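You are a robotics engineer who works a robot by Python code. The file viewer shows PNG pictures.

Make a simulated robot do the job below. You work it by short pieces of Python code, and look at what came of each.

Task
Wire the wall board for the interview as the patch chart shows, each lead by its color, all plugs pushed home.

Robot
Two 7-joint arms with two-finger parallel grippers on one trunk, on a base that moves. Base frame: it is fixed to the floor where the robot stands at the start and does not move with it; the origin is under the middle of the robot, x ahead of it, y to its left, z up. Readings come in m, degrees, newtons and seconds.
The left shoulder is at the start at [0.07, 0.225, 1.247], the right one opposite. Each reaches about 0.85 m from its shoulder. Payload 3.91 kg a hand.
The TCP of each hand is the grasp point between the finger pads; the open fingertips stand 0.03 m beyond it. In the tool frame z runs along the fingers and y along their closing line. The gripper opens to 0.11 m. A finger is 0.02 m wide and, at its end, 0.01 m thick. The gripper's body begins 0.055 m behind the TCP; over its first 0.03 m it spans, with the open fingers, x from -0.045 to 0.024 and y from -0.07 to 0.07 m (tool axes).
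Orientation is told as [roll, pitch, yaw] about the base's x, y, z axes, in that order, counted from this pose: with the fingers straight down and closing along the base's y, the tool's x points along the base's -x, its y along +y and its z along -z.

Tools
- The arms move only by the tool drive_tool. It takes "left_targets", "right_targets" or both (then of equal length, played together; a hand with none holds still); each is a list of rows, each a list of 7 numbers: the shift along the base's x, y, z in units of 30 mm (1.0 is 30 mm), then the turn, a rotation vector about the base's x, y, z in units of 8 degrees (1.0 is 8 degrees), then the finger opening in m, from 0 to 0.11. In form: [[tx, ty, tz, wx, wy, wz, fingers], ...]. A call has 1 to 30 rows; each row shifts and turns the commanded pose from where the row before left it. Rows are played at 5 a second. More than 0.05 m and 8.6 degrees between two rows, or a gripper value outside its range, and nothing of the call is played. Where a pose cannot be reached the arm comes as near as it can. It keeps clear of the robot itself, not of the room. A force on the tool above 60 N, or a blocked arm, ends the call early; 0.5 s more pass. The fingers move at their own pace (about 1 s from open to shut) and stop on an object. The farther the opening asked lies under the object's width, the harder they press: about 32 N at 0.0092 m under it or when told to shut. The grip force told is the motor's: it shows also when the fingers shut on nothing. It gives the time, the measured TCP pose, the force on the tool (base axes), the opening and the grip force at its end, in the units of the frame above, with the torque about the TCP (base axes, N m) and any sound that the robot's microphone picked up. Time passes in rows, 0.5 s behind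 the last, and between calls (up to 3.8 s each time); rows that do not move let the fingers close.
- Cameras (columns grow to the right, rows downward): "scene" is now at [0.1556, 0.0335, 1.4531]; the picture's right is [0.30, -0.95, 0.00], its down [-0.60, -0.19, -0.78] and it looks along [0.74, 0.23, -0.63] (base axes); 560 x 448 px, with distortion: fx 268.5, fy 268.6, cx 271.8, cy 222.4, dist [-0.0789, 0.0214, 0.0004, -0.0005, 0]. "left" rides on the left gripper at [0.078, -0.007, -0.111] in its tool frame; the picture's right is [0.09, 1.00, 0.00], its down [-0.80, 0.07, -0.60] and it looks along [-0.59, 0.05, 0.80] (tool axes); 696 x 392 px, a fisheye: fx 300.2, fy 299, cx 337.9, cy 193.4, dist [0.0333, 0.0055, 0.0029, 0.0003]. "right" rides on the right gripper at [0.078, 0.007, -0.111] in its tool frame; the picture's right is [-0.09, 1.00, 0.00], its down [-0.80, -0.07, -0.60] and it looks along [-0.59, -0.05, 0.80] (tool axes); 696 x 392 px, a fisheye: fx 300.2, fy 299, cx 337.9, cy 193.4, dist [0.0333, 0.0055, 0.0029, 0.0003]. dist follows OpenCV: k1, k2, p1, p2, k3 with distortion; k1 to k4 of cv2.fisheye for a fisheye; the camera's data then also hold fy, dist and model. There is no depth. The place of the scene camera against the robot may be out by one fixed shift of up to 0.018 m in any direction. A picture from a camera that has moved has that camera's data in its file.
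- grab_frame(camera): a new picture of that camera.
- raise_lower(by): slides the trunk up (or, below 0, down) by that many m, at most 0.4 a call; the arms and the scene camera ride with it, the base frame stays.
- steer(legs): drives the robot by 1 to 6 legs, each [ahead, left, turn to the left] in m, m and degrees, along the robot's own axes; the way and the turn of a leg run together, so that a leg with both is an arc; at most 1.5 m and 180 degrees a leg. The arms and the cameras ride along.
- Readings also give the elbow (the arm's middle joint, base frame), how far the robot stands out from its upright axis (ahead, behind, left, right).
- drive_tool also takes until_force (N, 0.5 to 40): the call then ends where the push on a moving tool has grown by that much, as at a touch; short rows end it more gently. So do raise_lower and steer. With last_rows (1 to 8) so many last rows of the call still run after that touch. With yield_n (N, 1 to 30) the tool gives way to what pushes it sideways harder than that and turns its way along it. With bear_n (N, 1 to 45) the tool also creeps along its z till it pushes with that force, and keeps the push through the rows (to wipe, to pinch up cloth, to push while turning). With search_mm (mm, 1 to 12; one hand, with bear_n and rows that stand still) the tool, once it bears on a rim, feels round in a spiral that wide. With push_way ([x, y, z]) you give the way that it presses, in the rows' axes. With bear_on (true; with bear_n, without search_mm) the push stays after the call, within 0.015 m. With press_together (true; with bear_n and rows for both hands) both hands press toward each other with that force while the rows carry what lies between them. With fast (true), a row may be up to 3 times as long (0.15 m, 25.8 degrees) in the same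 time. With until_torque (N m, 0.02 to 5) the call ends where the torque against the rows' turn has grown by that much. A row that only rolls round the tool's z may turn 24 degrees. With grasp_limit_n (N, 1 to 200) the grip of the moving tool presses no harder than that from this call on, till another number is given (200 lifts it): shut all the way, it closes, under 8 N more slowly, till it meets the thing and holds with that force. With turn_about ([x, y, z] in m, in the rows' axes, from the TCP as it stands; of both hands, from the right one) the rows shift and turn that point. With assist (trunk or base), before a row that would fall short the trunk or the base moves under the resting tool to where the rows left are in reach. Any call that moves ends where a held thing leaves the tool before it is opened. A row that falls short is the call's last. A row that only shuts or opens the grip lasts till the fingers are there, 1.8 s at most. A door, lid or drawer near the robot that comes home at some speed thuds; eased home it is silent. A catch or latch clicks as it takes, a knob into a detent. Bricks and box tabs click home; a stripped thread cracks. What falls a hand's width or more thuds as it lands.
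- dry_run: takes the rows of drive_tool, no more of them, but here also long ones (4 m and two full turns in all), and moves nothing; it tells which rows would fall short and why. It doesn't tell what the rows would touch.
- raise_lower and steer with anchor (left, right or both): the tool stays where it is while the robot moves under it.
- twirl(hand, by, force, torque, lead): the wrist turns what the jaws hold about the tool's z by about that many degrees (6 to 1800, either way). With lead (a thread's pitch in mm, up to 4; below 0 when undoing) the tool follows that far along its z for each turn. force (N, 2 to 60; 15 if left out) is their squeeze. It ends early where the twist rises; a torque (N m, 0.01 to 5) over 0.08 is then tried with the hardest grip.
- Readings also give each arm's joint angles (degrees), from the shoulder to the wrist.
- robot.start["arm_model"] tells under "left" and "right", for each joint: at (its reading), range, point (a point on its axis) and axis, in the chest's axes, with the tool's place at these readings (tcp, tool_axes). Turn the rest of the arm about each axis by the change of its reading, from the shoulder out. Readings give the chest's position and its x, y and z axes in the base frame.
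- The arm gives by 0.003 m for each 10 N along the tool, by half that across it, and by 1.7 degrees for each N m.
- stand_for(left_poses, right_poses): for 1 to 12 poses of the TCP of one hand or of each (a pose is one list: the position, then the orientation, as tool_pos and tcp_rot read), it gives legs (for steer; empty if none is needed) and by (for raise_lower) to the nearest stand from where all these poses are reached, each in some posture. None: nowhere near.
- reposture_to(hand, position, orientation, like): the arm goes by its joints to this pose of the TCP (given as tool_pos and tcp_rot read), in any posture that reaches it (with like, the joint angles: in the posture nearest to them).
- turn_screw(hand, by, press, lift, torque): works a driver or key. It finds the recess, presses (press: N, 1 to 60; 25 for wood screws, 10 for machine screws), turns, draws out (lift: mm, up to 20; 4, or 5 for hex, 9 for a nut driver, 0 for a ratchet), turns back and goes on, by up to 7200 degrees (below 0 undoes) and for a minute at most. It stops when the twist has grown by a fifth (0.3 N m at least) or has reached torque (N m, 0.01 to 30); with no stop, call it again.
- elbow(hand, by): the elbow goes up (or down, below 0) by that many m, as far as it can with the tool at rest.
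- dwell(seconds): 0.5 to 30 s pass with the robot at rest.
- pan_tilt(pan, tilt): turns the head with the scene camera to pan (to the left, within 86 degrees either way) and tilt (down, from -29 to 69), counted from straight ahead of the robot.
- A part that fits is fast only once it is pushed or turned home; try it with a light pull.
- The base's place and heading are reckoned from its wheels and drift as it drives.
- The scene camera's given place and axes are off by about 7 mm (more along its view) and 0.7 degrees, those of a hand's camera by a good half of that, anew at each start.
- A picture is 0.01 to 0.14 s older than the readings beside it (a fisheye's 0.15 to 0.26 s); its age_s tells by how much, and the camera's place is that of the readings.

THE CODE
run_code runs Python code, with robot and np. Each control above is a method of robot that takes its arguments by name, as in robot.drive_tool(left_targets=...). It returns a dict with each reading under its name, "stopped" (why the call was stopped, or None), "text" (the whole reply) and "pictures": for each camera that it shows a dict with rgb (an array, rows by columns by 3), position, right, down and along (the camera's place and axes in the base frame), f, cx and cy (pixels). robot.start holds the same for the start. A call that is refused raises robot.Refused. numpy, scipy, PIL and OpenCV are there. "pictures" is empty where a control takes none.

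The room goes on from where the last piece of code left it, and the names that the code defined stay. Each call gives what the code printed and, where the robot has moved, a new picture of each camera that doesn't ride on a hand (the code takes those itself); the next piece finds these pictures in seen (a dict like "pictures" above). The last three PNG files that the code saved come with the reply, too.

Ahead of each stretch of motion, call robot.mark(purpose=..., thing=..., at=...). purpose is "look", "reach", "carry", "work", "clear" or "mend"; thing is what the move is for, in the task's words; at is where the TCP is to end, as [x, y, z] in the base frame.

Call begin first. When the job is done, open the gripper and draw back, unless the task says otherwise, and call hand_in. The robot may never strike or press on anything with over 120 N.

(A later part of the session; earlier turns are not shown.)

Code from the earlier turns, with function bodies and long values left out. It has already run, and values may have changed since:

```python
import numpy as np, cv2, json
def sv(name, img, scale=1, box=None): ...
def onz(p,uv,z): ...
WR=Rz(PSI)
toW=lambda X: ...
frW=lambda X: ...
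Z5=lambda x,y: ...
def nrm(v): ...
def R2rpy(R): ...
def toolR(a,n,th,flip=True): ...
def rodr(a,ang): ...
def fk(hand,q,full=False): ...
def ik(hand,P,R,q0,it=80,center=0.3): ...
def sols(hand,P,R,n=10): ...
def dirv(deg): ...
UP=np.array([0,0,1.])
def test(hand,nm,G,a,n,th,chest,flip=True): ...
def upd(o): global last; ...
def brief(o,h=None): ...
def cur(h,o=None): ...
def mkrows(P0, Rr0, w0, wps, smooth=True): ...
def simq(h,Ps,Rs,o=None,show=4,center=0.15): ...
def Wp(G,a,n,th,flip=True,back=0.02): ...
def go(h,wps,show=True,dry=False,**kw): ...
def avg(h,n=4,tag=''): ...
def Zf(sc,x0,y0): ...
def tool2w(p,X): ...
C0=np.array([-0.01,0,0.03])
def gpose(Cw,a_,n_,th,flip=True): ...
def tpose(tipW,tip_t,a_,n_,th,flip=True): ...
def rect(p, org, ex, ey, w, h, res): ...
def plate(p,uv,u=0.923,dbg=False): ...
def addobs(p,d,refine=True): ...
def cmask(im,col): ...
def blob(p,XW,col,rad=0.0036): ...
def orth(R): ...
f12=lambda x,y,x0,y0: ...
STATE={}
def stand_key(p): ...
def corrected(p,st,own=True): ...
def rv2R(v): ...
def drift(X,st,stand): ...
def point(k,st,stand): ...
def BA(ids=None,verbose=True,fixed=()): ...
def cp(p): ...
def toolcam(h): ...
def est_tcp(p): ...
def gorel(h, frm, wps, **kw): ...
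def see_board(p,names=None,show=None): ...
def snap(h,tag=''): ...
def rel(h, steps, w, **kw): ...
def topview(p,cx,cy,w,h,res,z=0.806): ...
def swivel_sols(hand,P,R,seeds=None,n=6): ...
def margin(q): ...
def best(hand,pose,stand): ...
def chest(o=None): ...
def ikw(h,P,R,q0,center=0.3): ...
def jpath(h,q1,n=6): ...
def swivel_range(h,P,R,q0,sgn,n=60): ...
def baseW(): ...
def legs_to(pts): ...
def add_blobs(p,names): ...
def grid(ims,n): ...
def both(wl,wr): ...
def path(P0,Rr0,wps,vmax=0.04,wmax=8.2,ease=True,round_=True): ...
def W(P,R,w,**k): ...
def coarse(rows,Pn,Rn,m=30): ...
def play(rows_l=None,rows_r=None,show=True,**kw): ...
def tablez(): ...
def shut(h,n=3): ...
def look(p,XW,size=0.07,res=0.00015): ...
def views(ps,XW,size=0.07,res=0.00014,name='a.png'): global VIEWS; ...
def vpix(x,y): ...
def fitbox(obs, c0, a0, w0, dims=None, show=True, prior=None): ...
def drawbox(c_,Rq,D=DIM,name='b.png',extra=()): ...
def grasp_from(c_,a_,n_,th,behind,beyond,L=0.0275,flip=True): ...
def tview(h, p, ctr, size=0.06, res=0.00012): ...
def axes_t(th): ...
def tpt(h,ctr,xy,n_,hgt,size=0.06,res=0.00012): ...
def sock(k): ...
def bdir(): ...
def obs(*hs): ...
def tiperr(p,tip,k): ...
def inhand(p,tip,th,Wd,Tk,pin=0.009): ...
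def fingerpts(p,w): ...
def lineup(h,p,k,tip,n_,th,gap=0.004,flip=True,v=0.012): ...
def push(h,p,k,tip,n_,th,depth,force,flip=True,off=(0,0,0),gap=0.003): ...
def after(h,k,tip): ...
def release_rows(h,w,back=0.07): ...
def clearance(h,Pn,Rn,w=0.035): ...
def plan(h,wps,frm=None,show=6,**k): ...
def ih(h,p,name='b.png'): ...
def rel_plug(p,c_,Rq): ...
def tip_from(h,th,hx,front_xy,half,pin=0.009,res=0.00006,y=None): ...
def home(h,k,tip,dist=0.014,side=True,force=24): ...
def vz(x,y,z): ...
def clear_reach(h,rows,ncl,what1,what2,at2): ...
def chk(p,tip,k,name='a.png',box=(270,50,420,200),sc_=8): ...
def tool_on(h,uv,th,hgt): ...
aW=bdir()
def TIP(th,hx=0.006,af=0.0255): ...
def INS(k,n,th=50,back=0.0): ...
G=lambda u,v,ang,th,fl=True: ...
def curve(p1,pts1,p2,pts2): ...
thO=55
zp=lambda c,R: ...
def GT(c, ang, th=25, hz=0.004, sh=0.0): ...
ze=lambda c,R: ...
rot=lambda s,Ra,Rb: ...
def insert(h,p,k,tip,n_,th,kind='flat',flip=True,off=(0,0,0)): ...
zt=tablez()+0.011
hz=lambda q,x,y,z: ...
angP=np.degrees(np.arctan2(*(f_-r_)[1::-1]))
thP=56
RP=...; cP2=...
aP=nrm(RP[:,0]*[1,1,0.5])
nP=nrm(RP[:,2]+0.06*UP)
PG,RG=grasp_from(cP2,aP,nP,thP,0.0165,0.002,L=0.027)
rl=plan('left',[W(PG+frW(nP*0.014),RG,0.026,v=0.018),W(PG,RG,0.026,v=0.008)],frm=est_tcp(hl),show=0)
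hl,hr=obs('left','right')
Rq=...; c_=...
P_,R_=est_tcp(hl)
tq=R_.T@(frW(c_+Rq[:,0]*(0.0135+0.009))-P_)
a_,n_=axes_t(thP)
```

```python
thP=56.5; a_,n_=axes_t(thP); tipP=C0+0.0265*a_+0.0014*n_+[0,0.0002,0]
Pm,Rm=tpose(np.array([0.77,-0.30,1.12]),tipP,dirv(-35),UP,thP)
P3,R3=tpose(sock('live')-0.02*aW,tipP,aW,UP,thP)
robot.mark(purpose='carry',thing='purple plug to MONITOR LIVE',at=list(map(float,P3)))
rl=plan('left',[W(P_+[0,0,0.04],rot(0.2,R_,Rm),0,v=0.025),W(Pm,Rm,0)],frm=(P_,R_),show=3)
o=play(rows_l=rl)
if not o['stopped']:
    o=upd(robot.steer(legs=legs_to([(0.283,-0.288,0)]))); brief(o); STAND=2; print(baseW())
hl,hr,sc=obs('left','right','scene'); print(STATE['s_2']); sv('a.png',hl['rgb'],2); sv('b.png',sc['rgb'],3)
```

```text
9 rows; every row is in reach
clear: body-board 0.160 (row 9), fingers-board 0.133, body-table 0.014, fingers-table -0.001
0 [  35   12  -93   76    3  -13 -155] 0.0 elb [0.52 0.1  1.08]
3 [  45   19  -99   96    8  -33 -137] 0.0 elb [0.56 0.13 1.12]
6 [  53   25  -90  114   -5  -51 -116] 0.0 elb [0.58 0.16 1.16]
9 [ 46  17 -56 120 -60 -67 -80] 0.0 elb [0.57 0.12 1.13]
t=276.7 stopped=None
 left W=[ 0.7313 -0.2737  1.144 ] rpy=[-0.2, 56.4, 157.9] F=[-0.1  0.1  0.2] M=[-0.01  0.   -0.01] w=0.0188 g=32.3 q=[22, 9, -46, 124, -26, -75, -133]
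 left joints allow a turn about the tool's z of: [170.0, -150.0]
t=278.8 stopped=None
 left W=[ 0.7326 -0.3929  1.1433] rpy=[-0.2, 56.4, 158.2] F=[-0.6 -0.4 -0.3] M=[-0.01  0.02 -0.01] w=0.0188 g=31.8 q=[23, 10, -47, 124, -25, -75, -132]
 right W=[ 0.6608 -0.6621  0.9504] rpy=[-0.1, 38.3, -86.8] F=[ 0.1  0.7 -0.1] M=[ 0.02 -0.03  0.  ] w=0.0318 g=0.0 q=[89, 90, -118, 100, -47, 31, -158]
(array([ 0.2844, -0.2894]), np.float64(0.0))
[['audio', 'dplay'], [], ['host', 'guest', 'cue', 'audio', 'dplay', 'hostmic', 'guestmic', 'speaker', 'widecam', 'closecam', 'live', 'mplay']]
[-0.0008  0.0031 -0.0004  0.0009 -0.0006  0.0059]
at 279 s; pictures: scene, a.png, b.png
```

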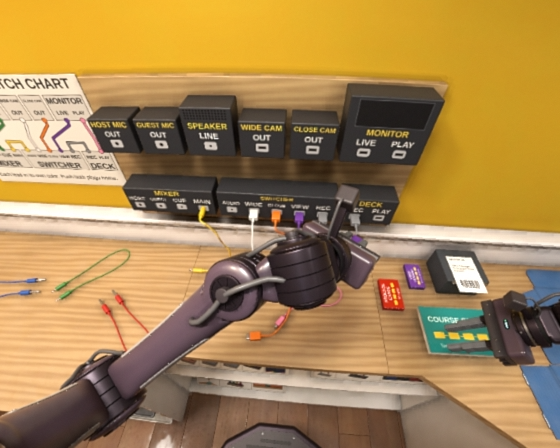

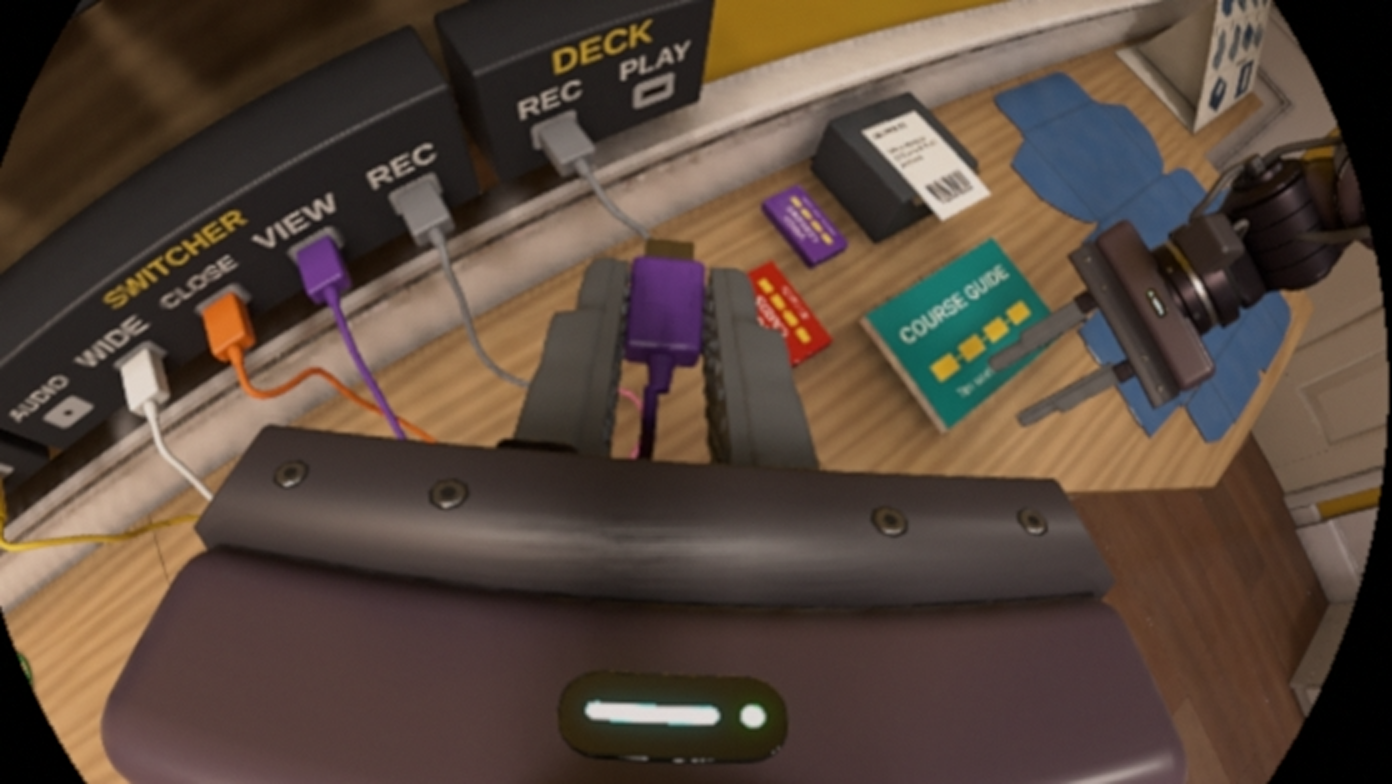

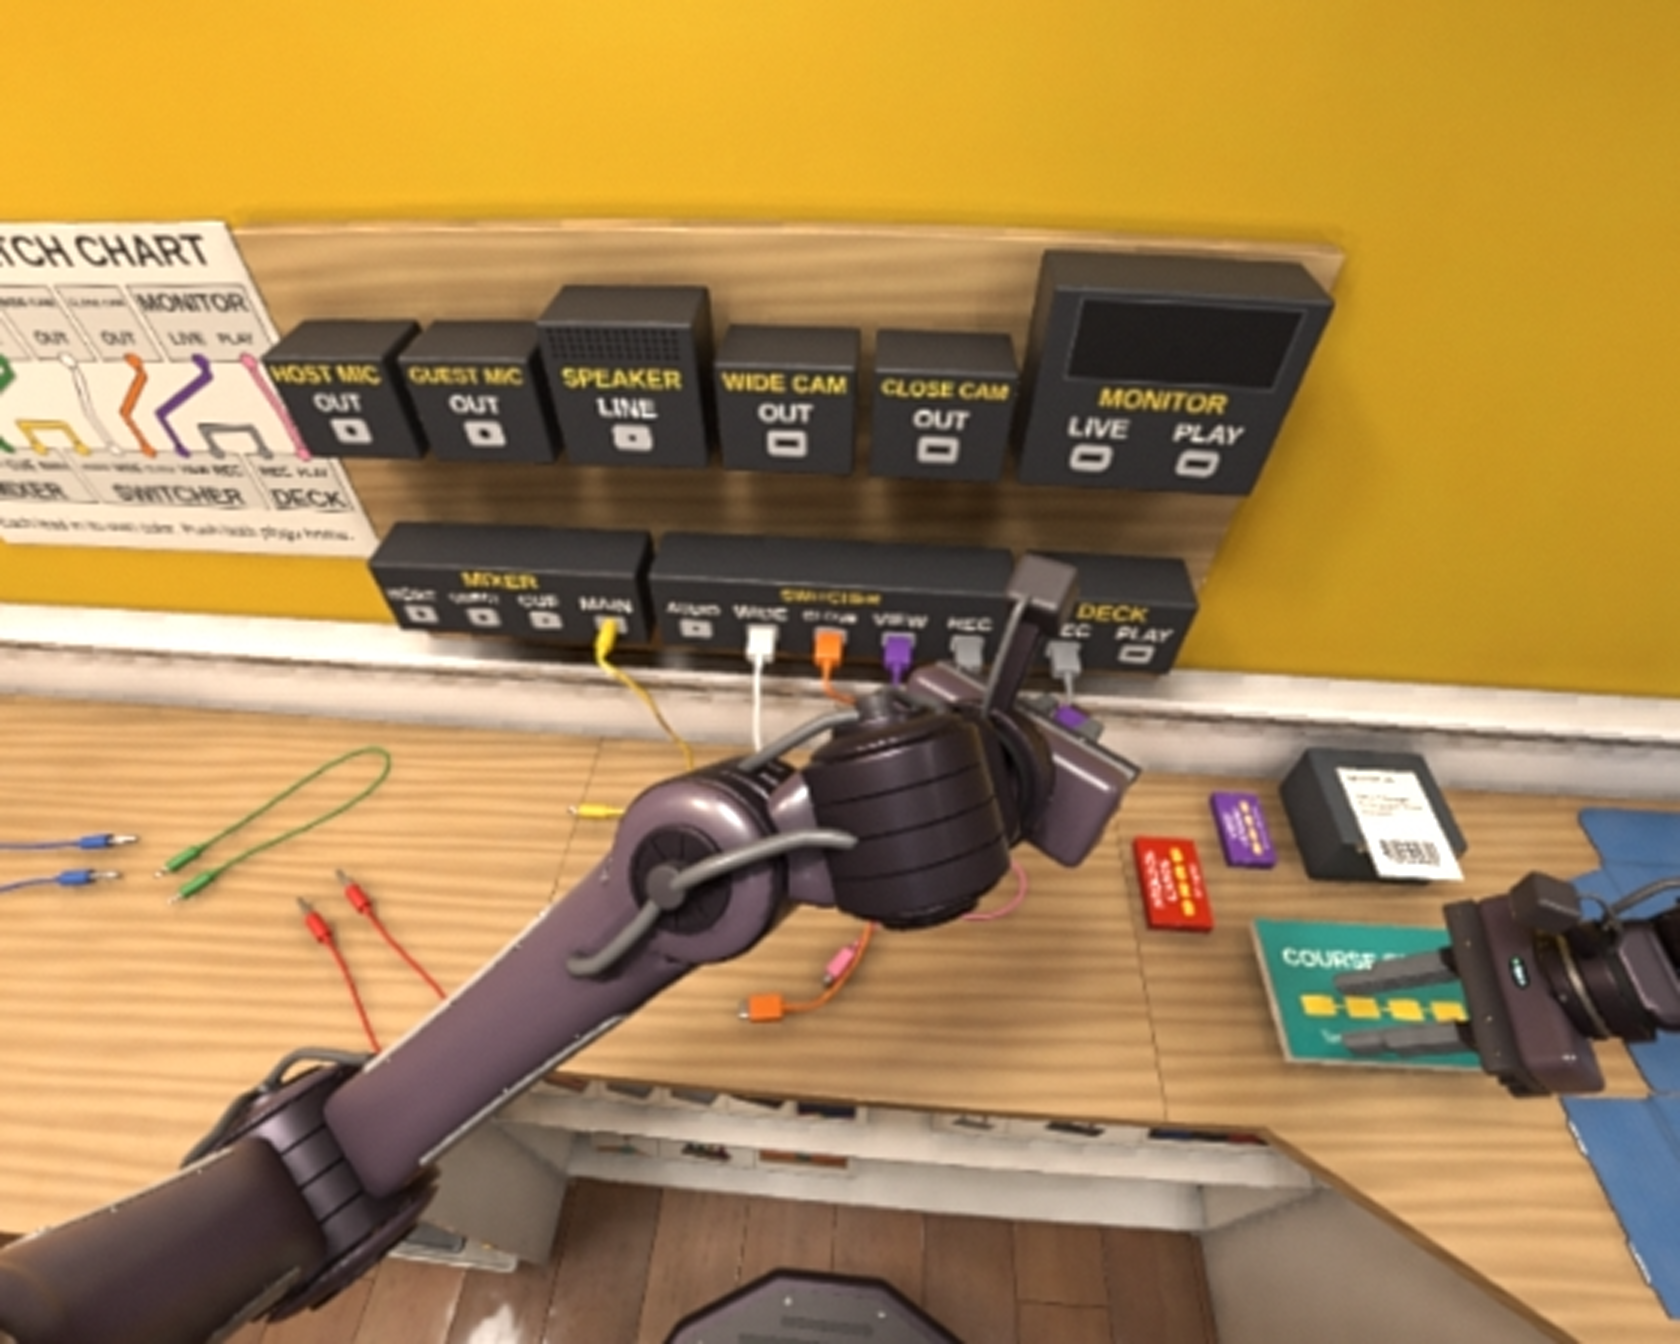

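```python
aW=bdir(); P3,R3=tpose(sock('live')-0.018*aW,tipP,aW,UP,thP); Pm,Rm=tpose(sock('live')-0.06*aW-[0,0,0.01],tipP,dirv(-8),UP,thP)
rl=plan('left',[W(Pm,Rm,0,v=0.03),W(P3,R3,0,v=0.025)],frm=est_tcp(hl),show=2)
```

```text
6 rows; every row is in reach
clear: body-board 0.090 (row 6), fingers-board 0.032, body-table 0.337, fingers-table 0.319
0 [  25   10  -46  123  -34  -75 -123] 0.0 elb [ 0.49 -0.03  1.06]
2 [  37    4  -50  115  -35  -87 -110] 0.0 elb [ 0.55 -0.06  1.09]
4 [  48   -4  -51  104  -31  -98 -104] 0.0 elb [ 0.59 -0.1   1.14]
6 [ 57  -7 -53  92 -28 -99 -99] 0.0 elb [ 0.61 -0.12  1.17]
at 279 s; pictures: scene
```

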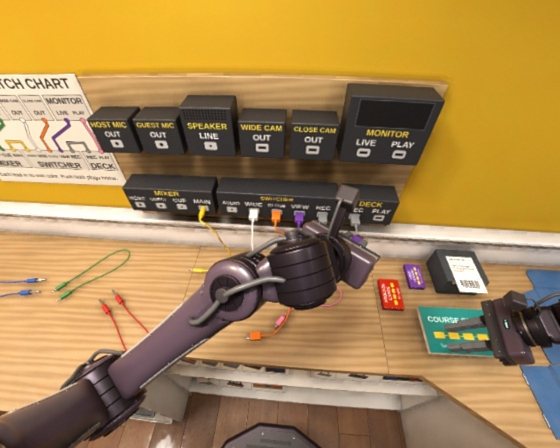

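```python
o=play(rows_l=rl)
hl,sc=obs('left','scene'); print(tiperr(hl,tipP,'live')); chk(hl,tipP,'live'); sv('b.png',hl['rgb'],2)
```

```text
t=281.0 stopped=None
 left W=[ 0.8442 -0.4207  1.2386] rpy=[-0.1, 56.7, -166.5] F=[-0.2 -0.3 -0.9] M=[-0.   -0.01 -0.01] w=0.0188 g=32.1 q=[58, -5, -58, 94, -11, -99, -111]
 left joints allow a turn about the tool's z of: [100.0, -100.0]
[['widecam', 'closecam', 'live', 'mplay'], ['host', 'guest', 'audio', 'hostmic', 'guestmic', 'speaker', 'widecam', 'closecam']]
[-0.0182  0.0016  0.0005]
at 281 s; pictures: scene, a.png, b.png
```

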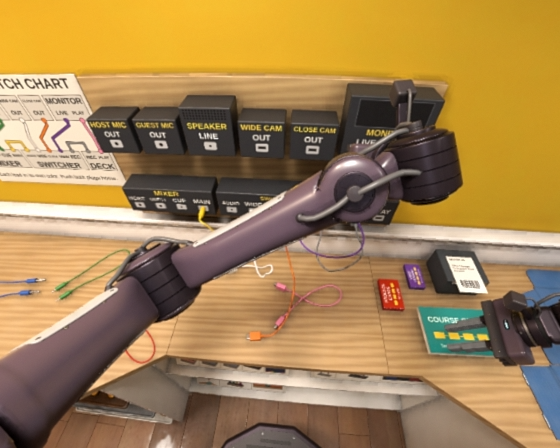

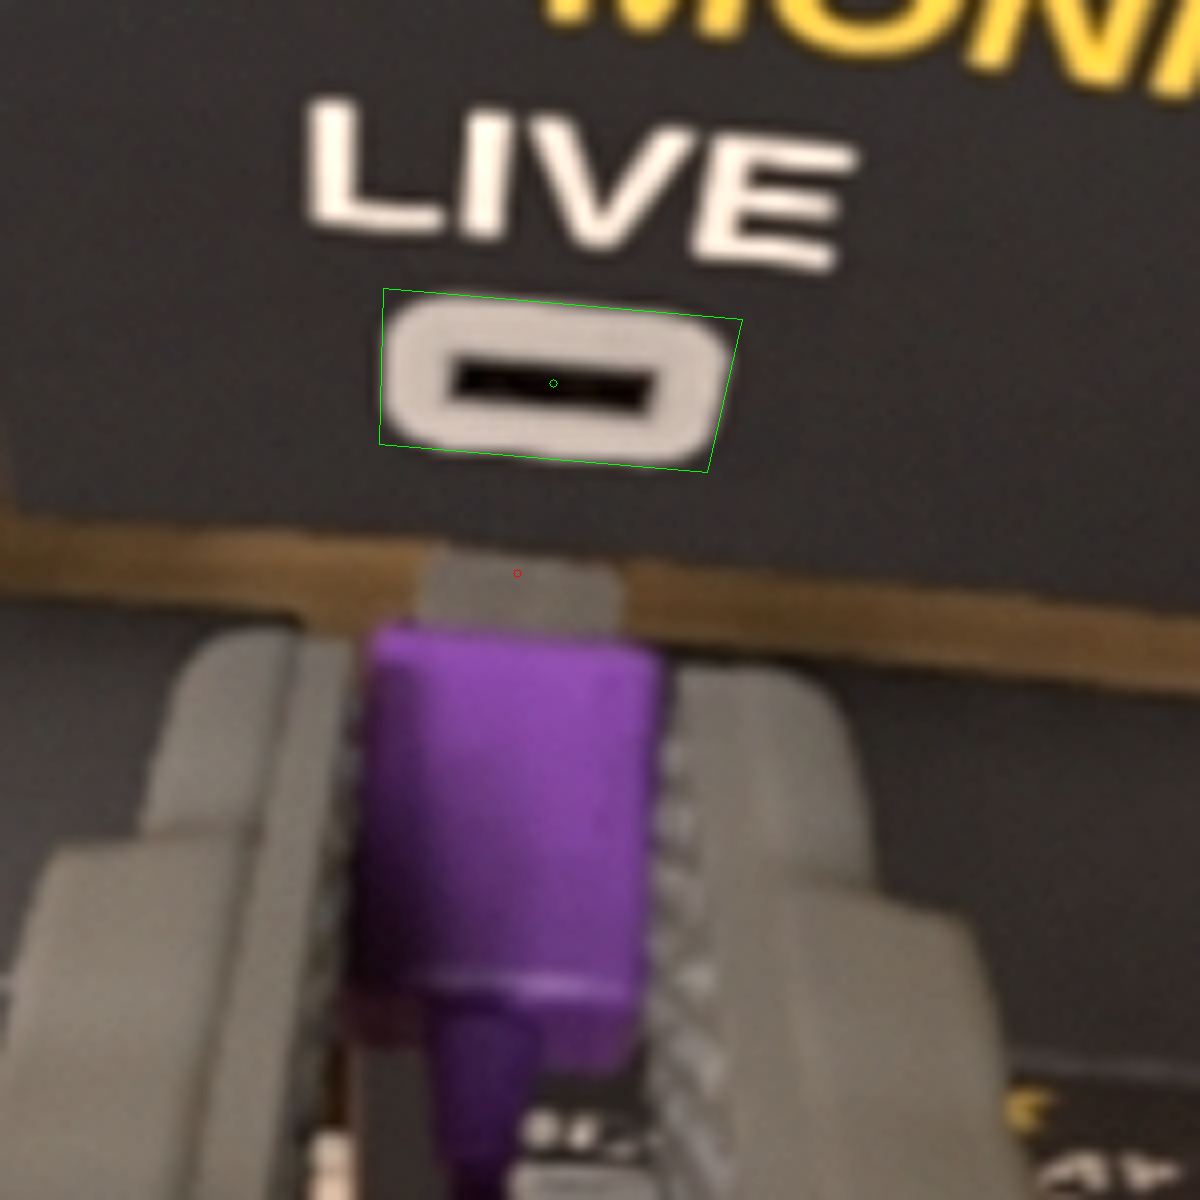

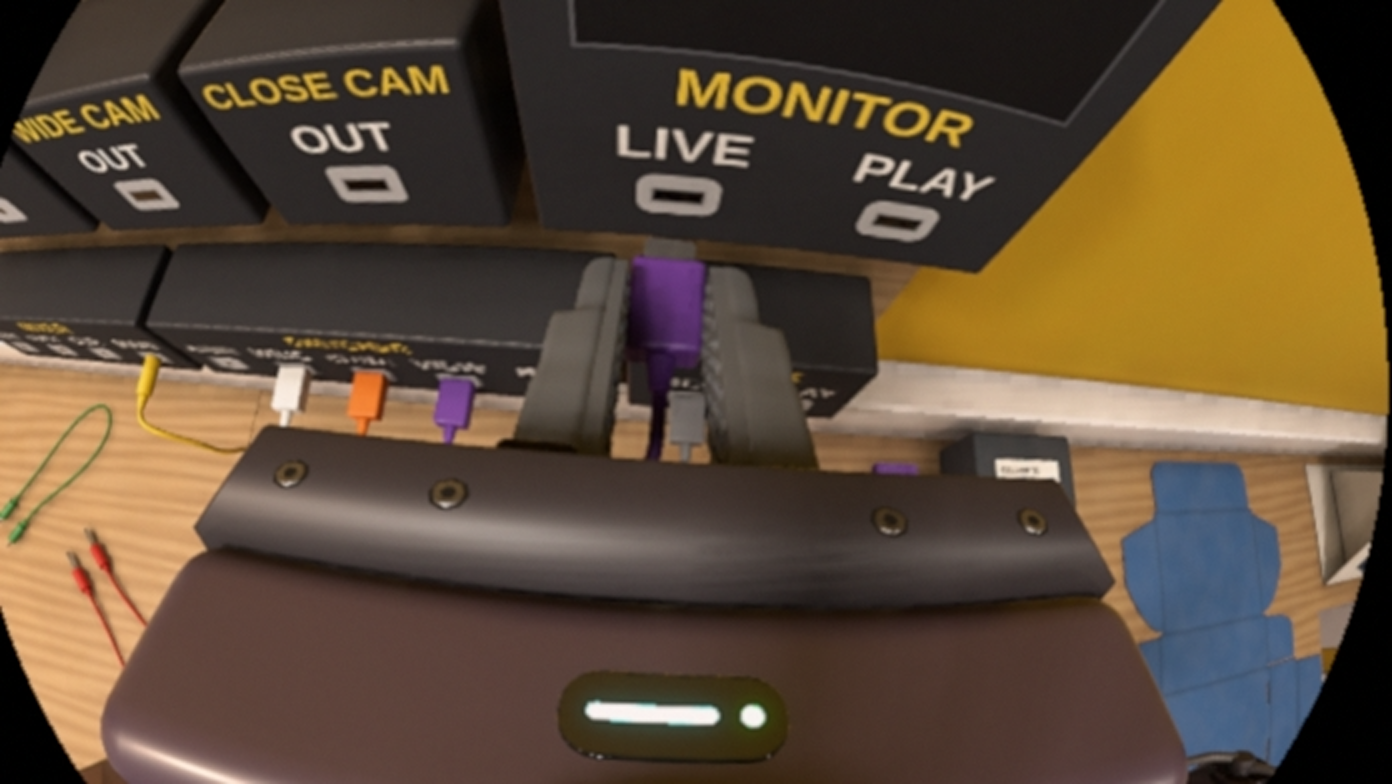

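```python
p2=insert('left',hl,'live',tipP,UP,thP)
```

```text
t=283.5 stopped=stopped in row 6 (left hand): the force on the tool changed by as much as was asked; the commanded pose now lies on the row's line, as far along as the tool got
 left W=[ 0.8618 -0.4252  1.2383] rpy=[-0.2, 56.0, -166.6] F=[-3.   0.3 -0.9] M=[0.03 0.09 0.  ] w=0.0188 g=32.1 q=[59, -7, -56, 89, -12, -96, -112]
 left joints allow a turn about the tool's z of: [110.0, -110.0] | stopped in row 6 (left hand): the force on the tool changed by as much as was asked; the commanded pose now lies on the row's line, as far along as the tool got
['widecam', 'closecam', 'mplay']
tip err [-0.0002 -0.0023 -0.0008]
NOT ENTERED
at 283 s; pictures: scene, a.png
```

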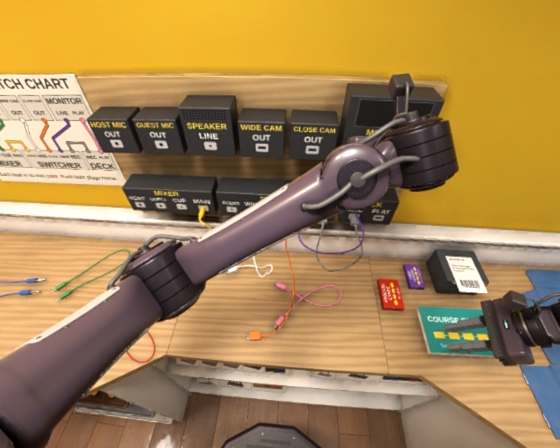

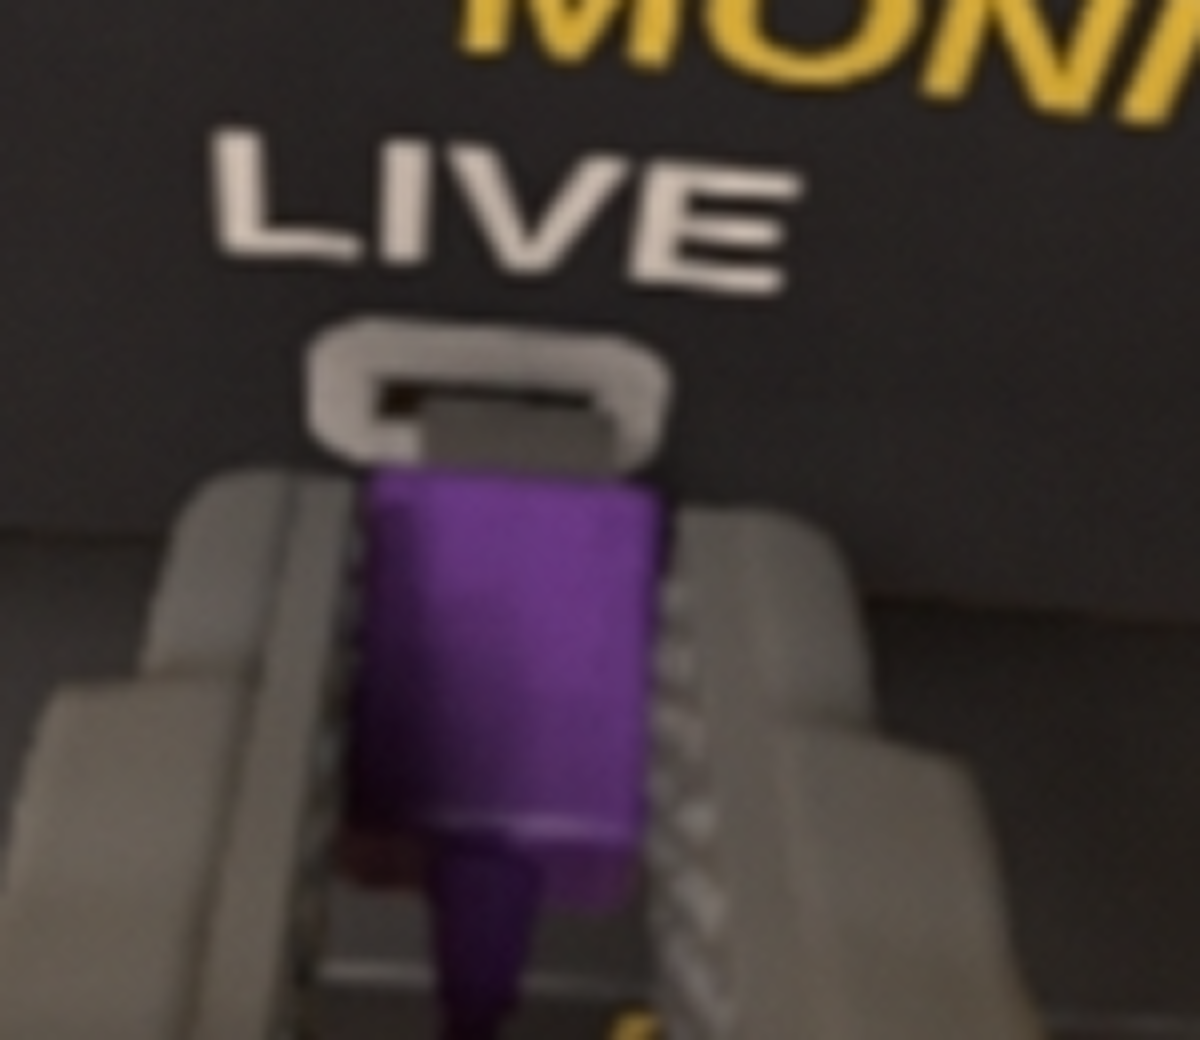

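```python
o=rel('left',[([-0.003,0.0023,0.0007],1),([0,0,0],1),(aW*0.012,6)],0.0,until_force=6)
p2=after('left','live',tipP)
```

```text
t=285.4 stopped=stopped in row 7 (left hand): the force on the tool changed by as much as was asked; the commanded pose now lies on the row's line, as far along as the tool got
 left W=[ 0.864  -0.422   1.2374] rpy=[-0.1, 56.2, -166.4] F=[-1.  -1.2 -1.9] M=[-0.    0.07 -0.03] w=0.0188 g=31.7 q=[59, -6, -56, 89, -12, -96, -112]
 left joints allow a turn about the tool's z of: [110.0, -110.0] | stopped in row 7 (left hand): the force on the tool changed by as much as was asked; the commanded pose now lies on the row's line, as far along as the tool got
['widecam', 'closecam', 'mplay']
tip err [0.0034 0.0005 0.0001]
at 285 s; pictures: scene, a.png
```

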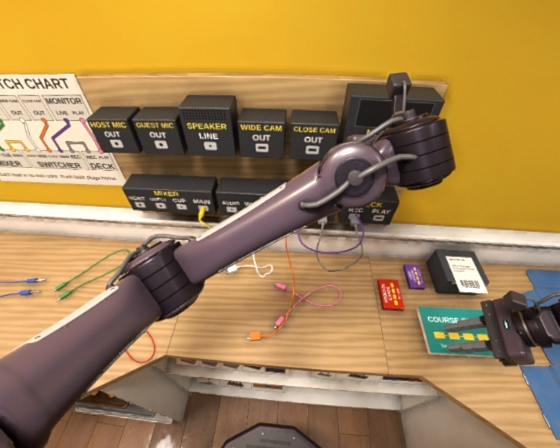

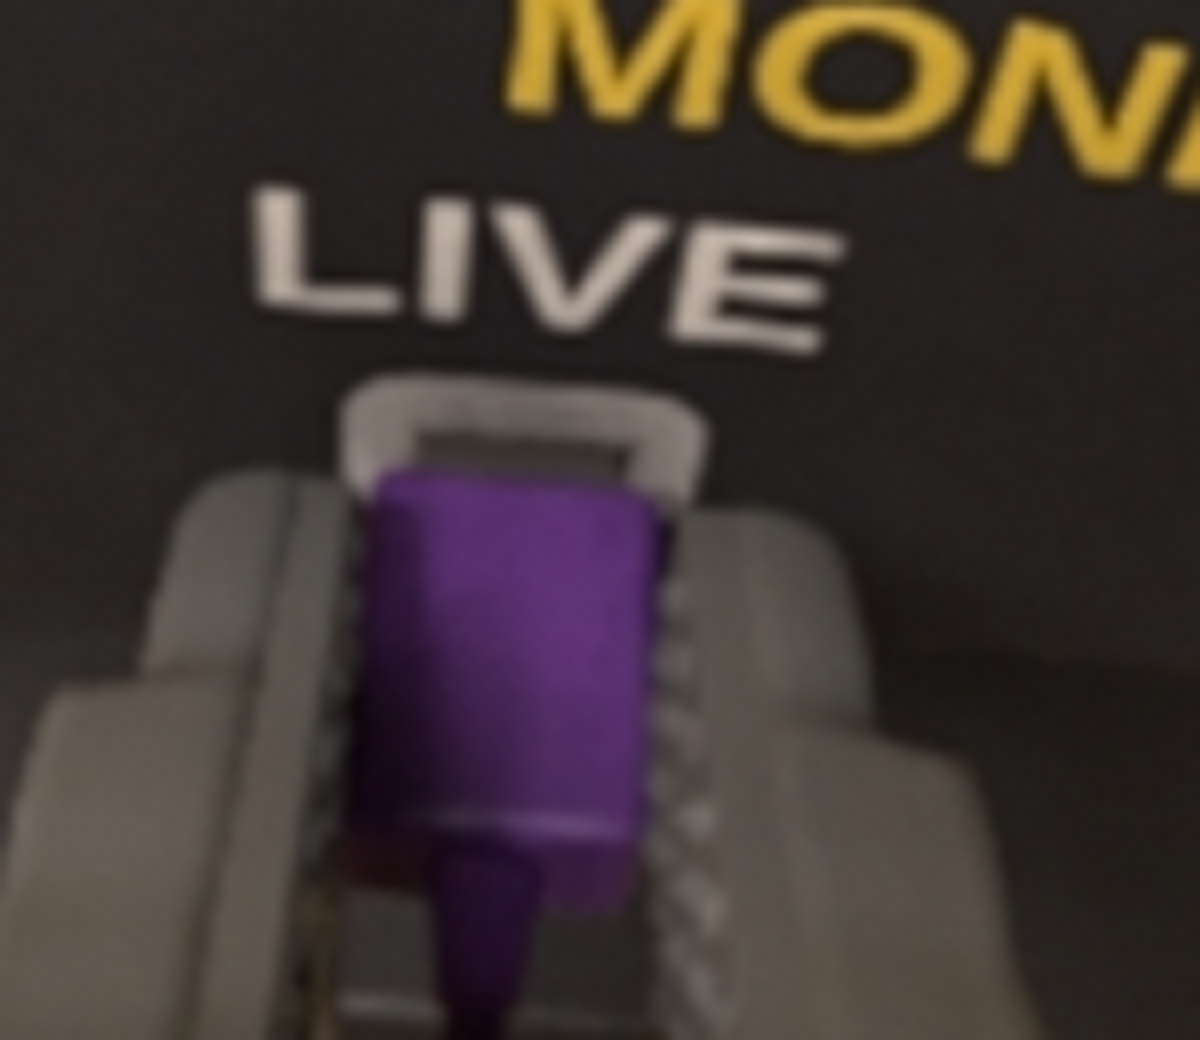

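```python
p2=home('left','live',tipP,dist=0.013)
hr,sc=obs('right','scene'); sv('b.png',sc['rgb'],5,(200,100,460,360)); sv('c.png',hr['rgb'],2)
```

```text
t=287.3 stopped=None
 left W=[ 0.8705 -0.423   1.239 ] rpy=[-0.4, 55.5, -166.5] F=[-14.9   0.7  -3.4] M=[0.02 0.4  0.12] w=0.0188 g=32.1 q=[59, -7, -55, 87, -12, -95, -112]
 left joints allow a turn about the tool's z of: [120.0, -130.0] | heard: snap
t=288.1 stopped=None
 left W=[ 0.8703 -0.4231  1.2374] rpy=[0.1, 56.6, -166.2] F=[ 1.  -1.8  2.1] M=[-0.02 -0.16 -0.07] w=0.0187 g=32.0 q=[60, -6, -56, 89, -12, -95, -111]
 left joints allow a turn about the tool's z of: [120.0, -120.0]
['widecam', 'closecam', 'mplay']
tip err [0.0084 0.0003 0.    ]
[[], ['host', 'dplay', 'hostmic', 'guestmic', 'speaker', 'widecam', 'closecam']]
at 288 s; pictures: scene, a.png, b.png, c.png
```

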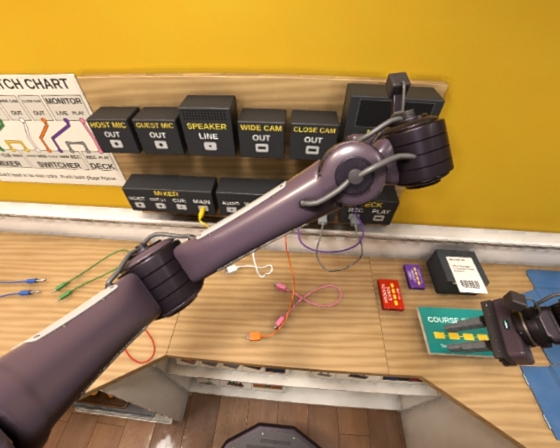

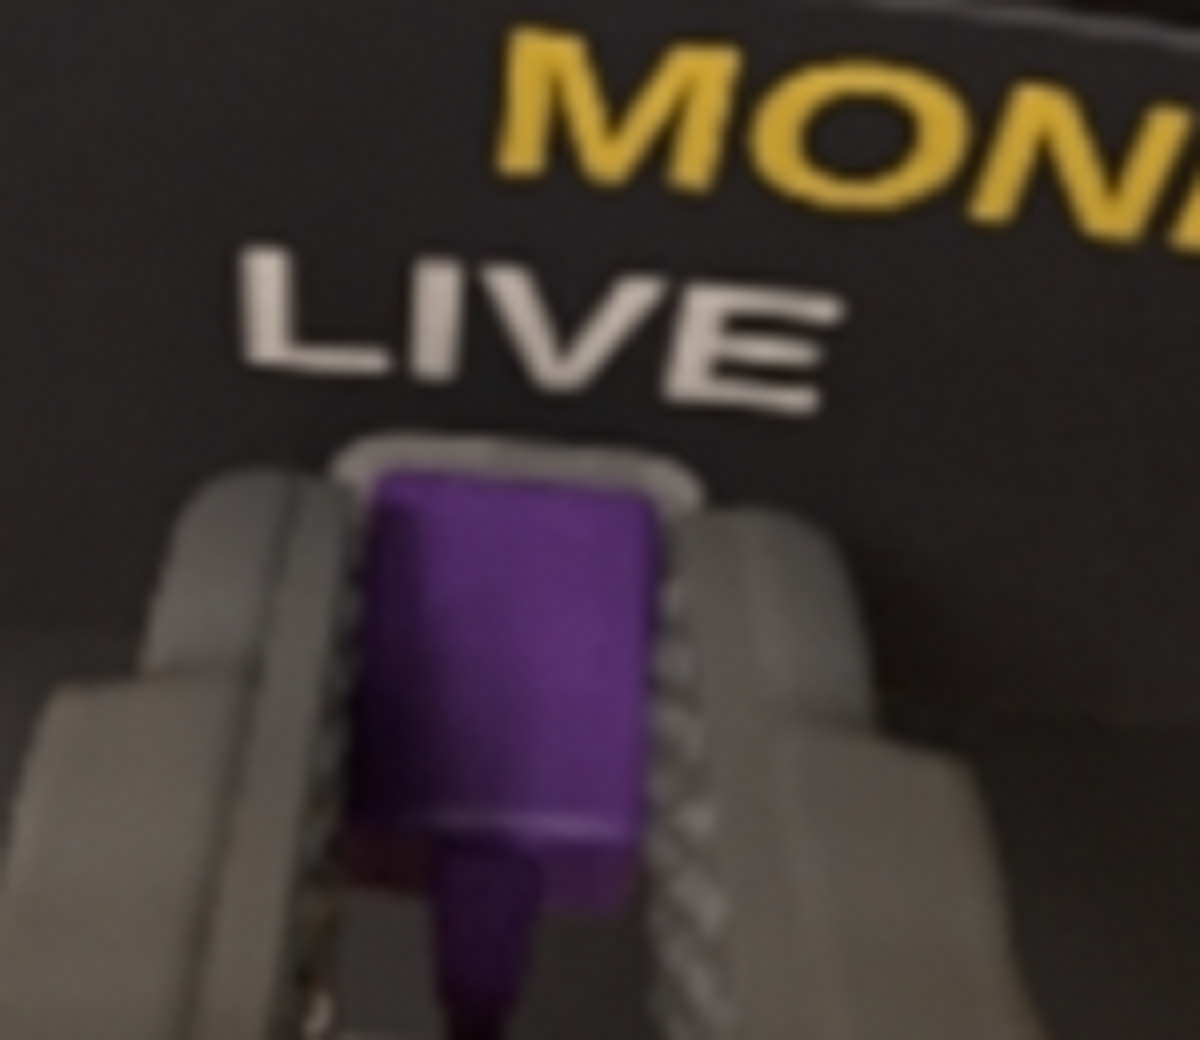

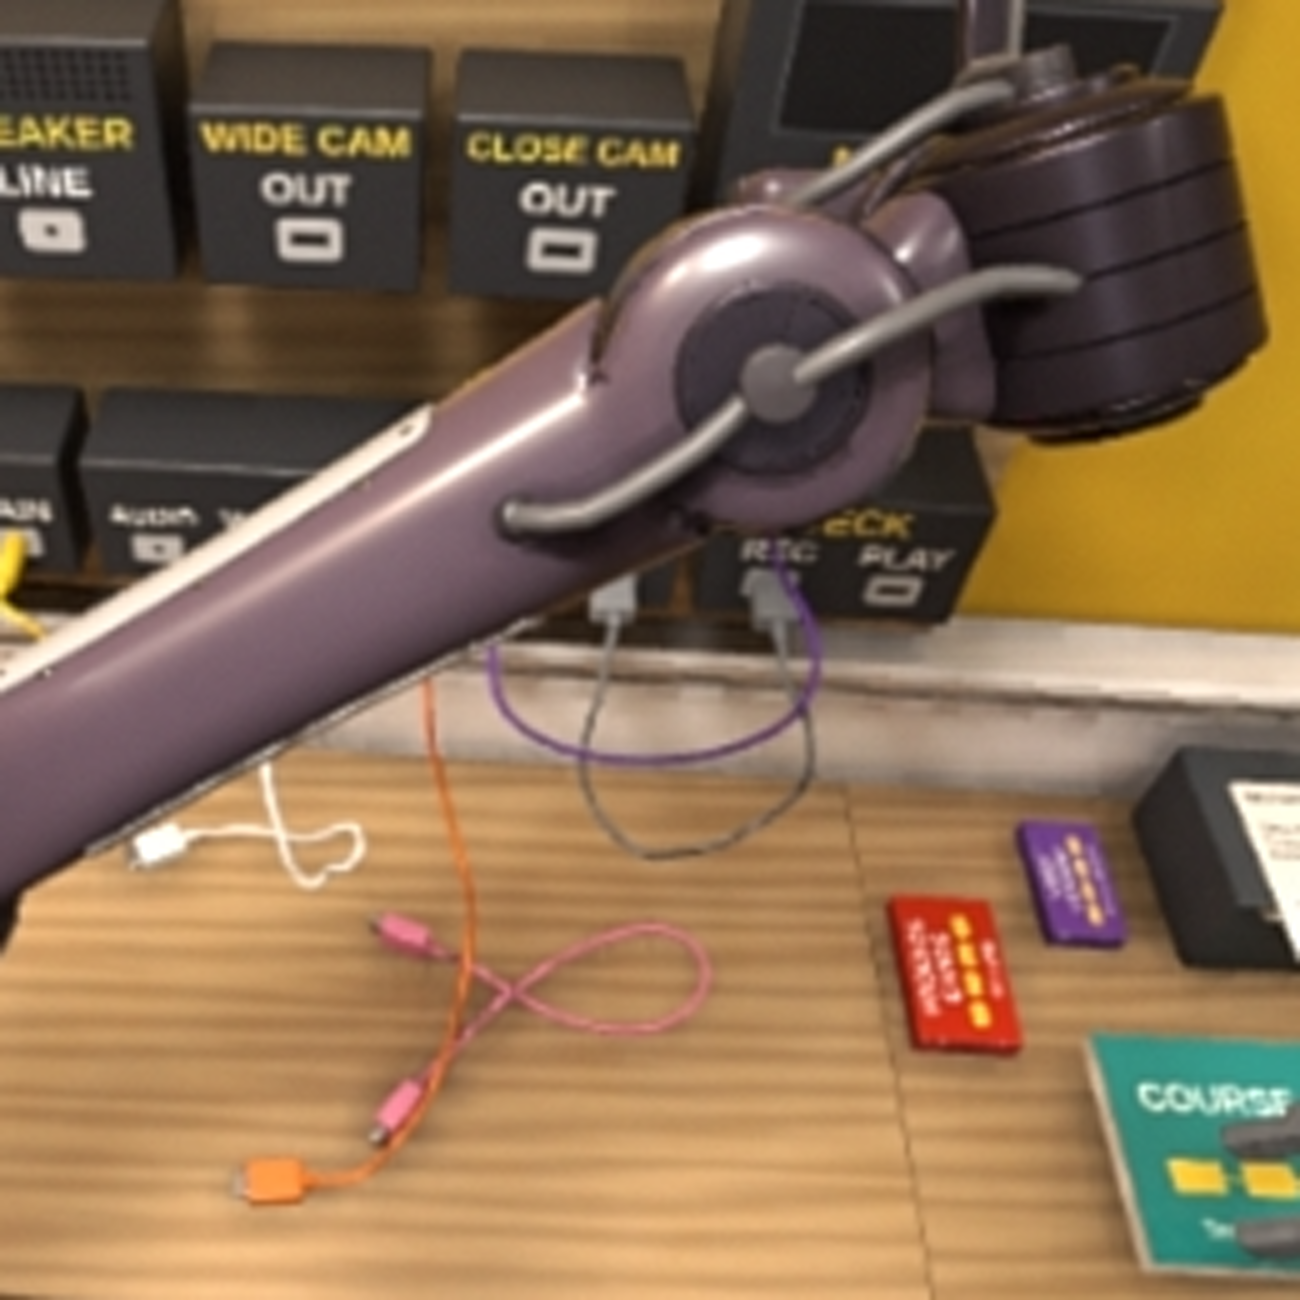

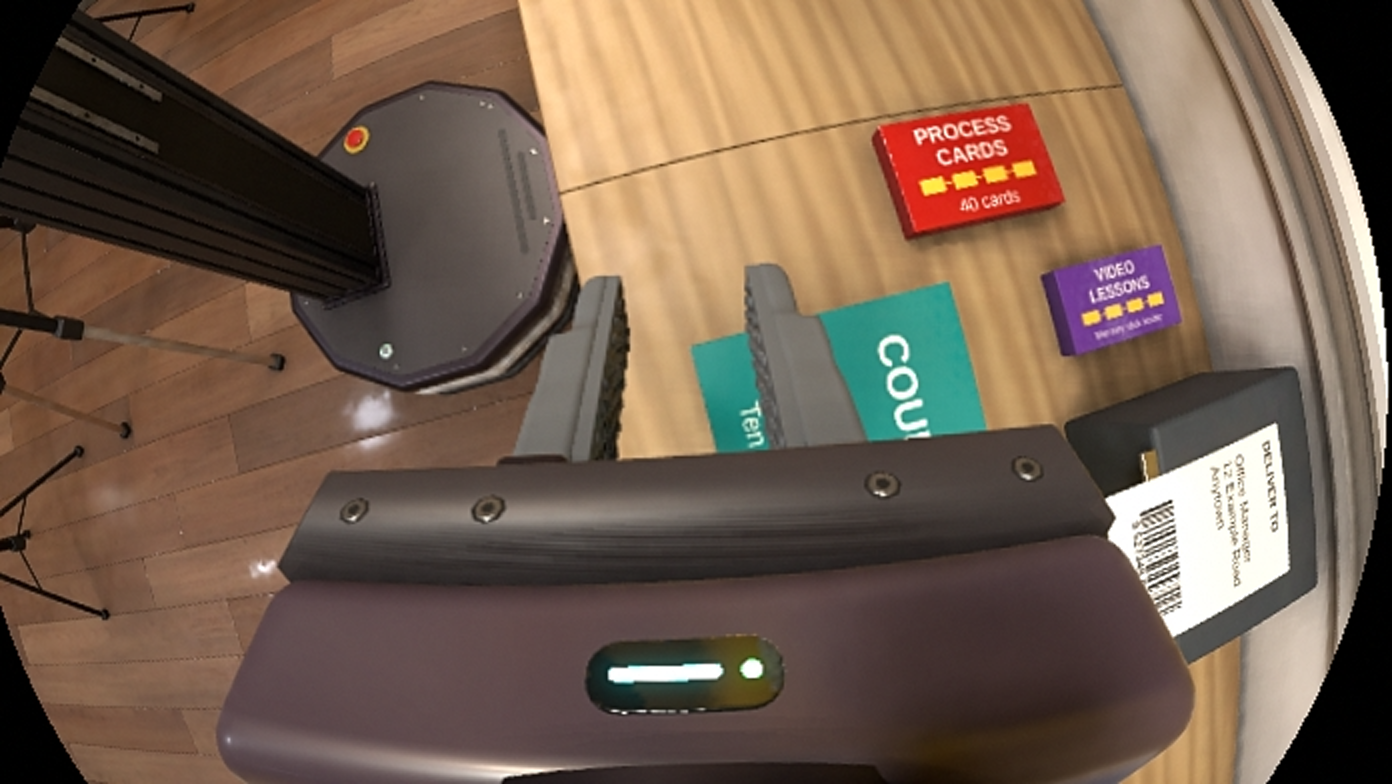

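```python
Pc,Rc=cur('left')
Pw=frW([0.68,-0.02,1.08]); Rw=WR@toolR(dirv(-60),UP,55)
wl=[W(Pc,Rc,0.03,n=3),W(Pc-0.07*Rc[:,2],Rc,0.03,v=0.025),W(frW([0.72,-0.28,1.23]),WR@toolR(dirv(-35),UP,60),0.03),W(Pw,Rw,0.03)]
rl=plan('left',wl,show=3)
qs=cp(sc); z5=Zf(5,200,100); A,B=toW(onz(qs,z5(303,1178),zt)),toW(onz(qs,z5(248,1176),zt)); cO2=np.r_[((A+B)/2)[:2],tablez()+0.0055]; print(cO2,np.degrees(np.arctan2(*(B-A)[1::-1])))
PO,ROg=grasp_from(cO2,dirv(93),UP,thO,0.0165,0.003,L=0.027)
rr=plan('right',[W(frW([0.665,-0.36,0.92]),ROg,0.03),W(PO+frW([0,-0.012,0.04]),ROg,0.03,v=0.03)],show=3)
```

```text
18 rows; left hand would fall short: row 10, 11, 12, 13, 14, 15, 16, 17, 18 (row 10: the arm would meet the robot's body; short by 0.017 m and 3.0 degrees; another posture of the arm reaches the last pose; with assist the robot looks for a place from which the rows are in reach)
clear: body-board 0.063 (row 0), fingers-board 0.005, body-table 0.275, fingers-table 0.255
0 [  59   -6  -55   88  -16  -95 -108] 0.0 elb [ 0.62 -0.12  1.18]
3 [  59   -7  -53   87  -25  -95 -101] 0.0 elb [ 0.62 -0.12  1.18]
6 [  55  -10  -50   98  -26 -106 -105] 0.0 elb [ 0.6  -0.14  1.17]
9 [  19   -6  -29  132  -35  -93 -139] 0.0 elb [ 0.47 -0.11  1.05]
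11 [ -13  -23  -11  144  -37  -90 -172] 0.1405 elb [ 0.32 -0.19  1.05]
12 [ -18  -23    3  144  -42  -88 -172] 0.287 elb [ 0.29 -0.18  1.06]
13 [  21  -23   46  144  -44  -88 -172] 0.6349 elb [ 0.47 -0.17  1.07]
14 [ 115    2  147  136  -22 -115 -172] 1.1177 elb [ 0.63 -0.05  1.44]
15 [ 170   37  146  142  -32   48 -123] 0.662 elb [0.41 0.12 1.55]
16 [169  51 147 138  21  10 -96] 0.0569 elb [0.41 0.17 1.5 ]
17 [159  45 147 132  34  17 -97] 0.0094 elb [0.44 0.15 1.51]
18 [150  41 145 125  45  22 -97] 0.0 elb [0.48 0.14 1.51]
[ 0.6814 -0.2172  0.8057] 93.18306250891338
12 rows; every row is in reach
clear: body-board 0.158 (row 12), fingers-board 0.210, body-table 0.063, fingers-table 0.043
0 [  78   90 -108  100  -47   31 -157] 0.0 elb [ 0.38 -0.82  1.31]
3 [  58   81  -92  107  -39   26 -150] 0.0 elb [ 0.41 -0.81  1.29]
6 [  50   67  -86  108  -35   20 -147] 0.0 elb [ 0.46 -0.79  1.24]
9 [  49   51  -87  101  -31   15 -145] 0.0 elb [ 0.51 -0.74  1.19]
12 [  50   36  -92   90  -26   12 -143] 0.0 elb [ 0.55 -0.68  1.16]
at 288 s; pictures: scene
```

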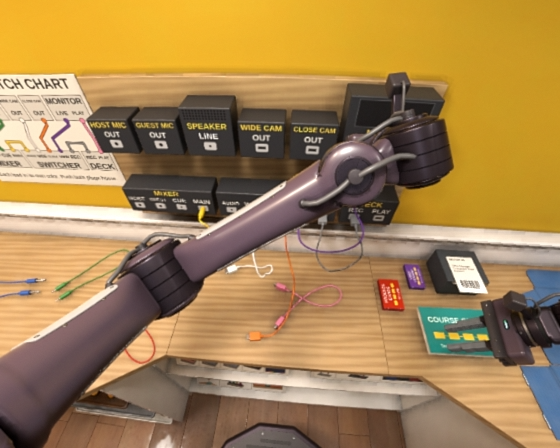

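```python
Pw=frW([0.73,0.0,1.05]); Rw=WR@toolR(dirv(-70),UP,55)
wl=[W(Pc,Rc,0.03,n=3),W(Pc-0.06*Rc[:,2],Rc,0.03,v=0.025),W(frW([0.79,-0.32,1.27]),WR@toolR(dirv(-50),UP,60),0.03),W(frW([0.77,-0.12,1.20]),WR@toolR(dirv(-70),UP,60),0.03),W(Pw,Rw,0.03)]
rl=plan('left',wl,show=3)
```

```text
22 rows; left hand would fall short: row 9, 10, 11, 12, 13, 14, 15, 16, 17 (row 9: the arm would meet the robot's body; short by 0.006 m and 3.0 degrees; another posture of the arm reaches the last pose; with assist the robot looks for a place from which the rows are in reach)
clear: body-board 0.063 (row 0), fingers-board 0.005, body-table 0.245, fingers-table 0.225
0 [  59   -6  -55   88  -16  -95 -108] 0.0 elb [ 0.62 -0.12  1.18]
3 [  59   -7  -53   87  -25  -95 -101] 0.0 elb [ 0.62 -0.12  1.18]
6 [  53   -9  -48  100  -28 -102 -107] 0.0 elb [ 0.6  -0.13  1.16]
9 [  29  -17  -23  116  -44  -91 -138] 0.0 elb [ 0.51 -0.16  1.09]
10 [  20  -23  -16  120  -31  -91 -170] 0.0511 elb [ 0.47 -0.19  1.07]
11 [  17  -23   -3  125  -41  -97 -172] 0.237 elb [ 0.45 -0.19  1.07]
12 [  17  -23    7  131  -39 -100 -172] 0.3653 elb [ 0.46 -0.18  1.07]
13 [  18  -23   15  139  -31  -97 -172] 0.4793 elb [ 0.46 -0.18  1.07]
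14 [  46  -23   44  144  -14  -97 -172] 0.8639 elb [ 0.57 -0.17  1.14]
15 [ 106   -5  147  123    3 -115 -172] 1.2133 elb [ 0.65 -0.08  1.39]
16 [ 133   73  147  111  -52 -115 -172] 1.5272 elb [0.42 0.22 1.37]
17 [170  59 137 137 -19  69 -75] 0.8199 elb [0.39 0.2  1.46]
18 [170  59 147 125   6  33 -94] 0.2881 elb [0.4  0.19 1.46]
19 [ 170   69  147  124   -8   35 -104] 0.3145 elb [0.39 0.21 1.42]
20 [ 170   73  147  120  -12   36 -111] 0.2767 elb [0.38 0.22 1.4 ]
21 [ 170   77  147  116  -16   38 -119] 0.2408 elb [0.38 0.23 1.38]
22 [ 170   81  147  111  -20   39 -126] 0.2098 elb [0.38 0.23 1.36]
at 288 s; pictures: scene
```

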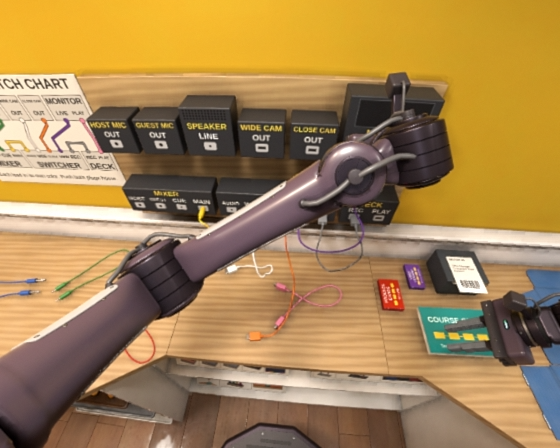

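```python
Pw=frW([0.70,-0.02,1.02]); Rw=WR@toolR(dirv(-70),UP,55)
wl=[W(Pc,Rc,0.03,n=3),W(Pc-0.06*Rc[:,2],Rc,0.03,v=0.025),W(frW([0.745,-0.38,1.19]),WR@toolR(dirv(-22),UP,72),0.03),W(frW([0.715,-0.24,1.07]),WR@toolR(dirv(-45),UP,65),0.03),W(Pw,Rw,0.03)]
rl=plan('left',wl,show=3)
```

```text
20 rows; every row is in reach
clear: body-board 0.063 (row 0), fingers-board 0.005, body-table 0.215, fingers-table 0.195
0 [  59   -6  -55   88  -16  -95 -108] 0.0 elb [ 0.62 -0.12  1.18]
3 [  59   -7  -53   87  -25  -95 -101] 0.0 elb [ 0.62 -0.12  1.18]
6 [  55   -8  -52   99  -27 -103 -102] 0.0 elb [ 0.6  -0.12  1.17]
9 [ 68  23 -80 125 -29 -80 -76] 0.0 elb [0.62 0.03 1.22]
12 [  98   44 -129  135   17  -52  -93] 0.0 elb [0.58 0.13 1.34]
15 [  73   75 -110  133    3  -15 -114] 0.0 elb [0.45 0.22 1.29]
18 [  58   89  -89  123  -14   16 -123] 0.0 elb [0.37 0.23 1.31]
20 [  51   91  -79  112  -25   33 -133] 0.0 elb [0.37 0.23 1.32]
at 288 s; pictures: scene
```

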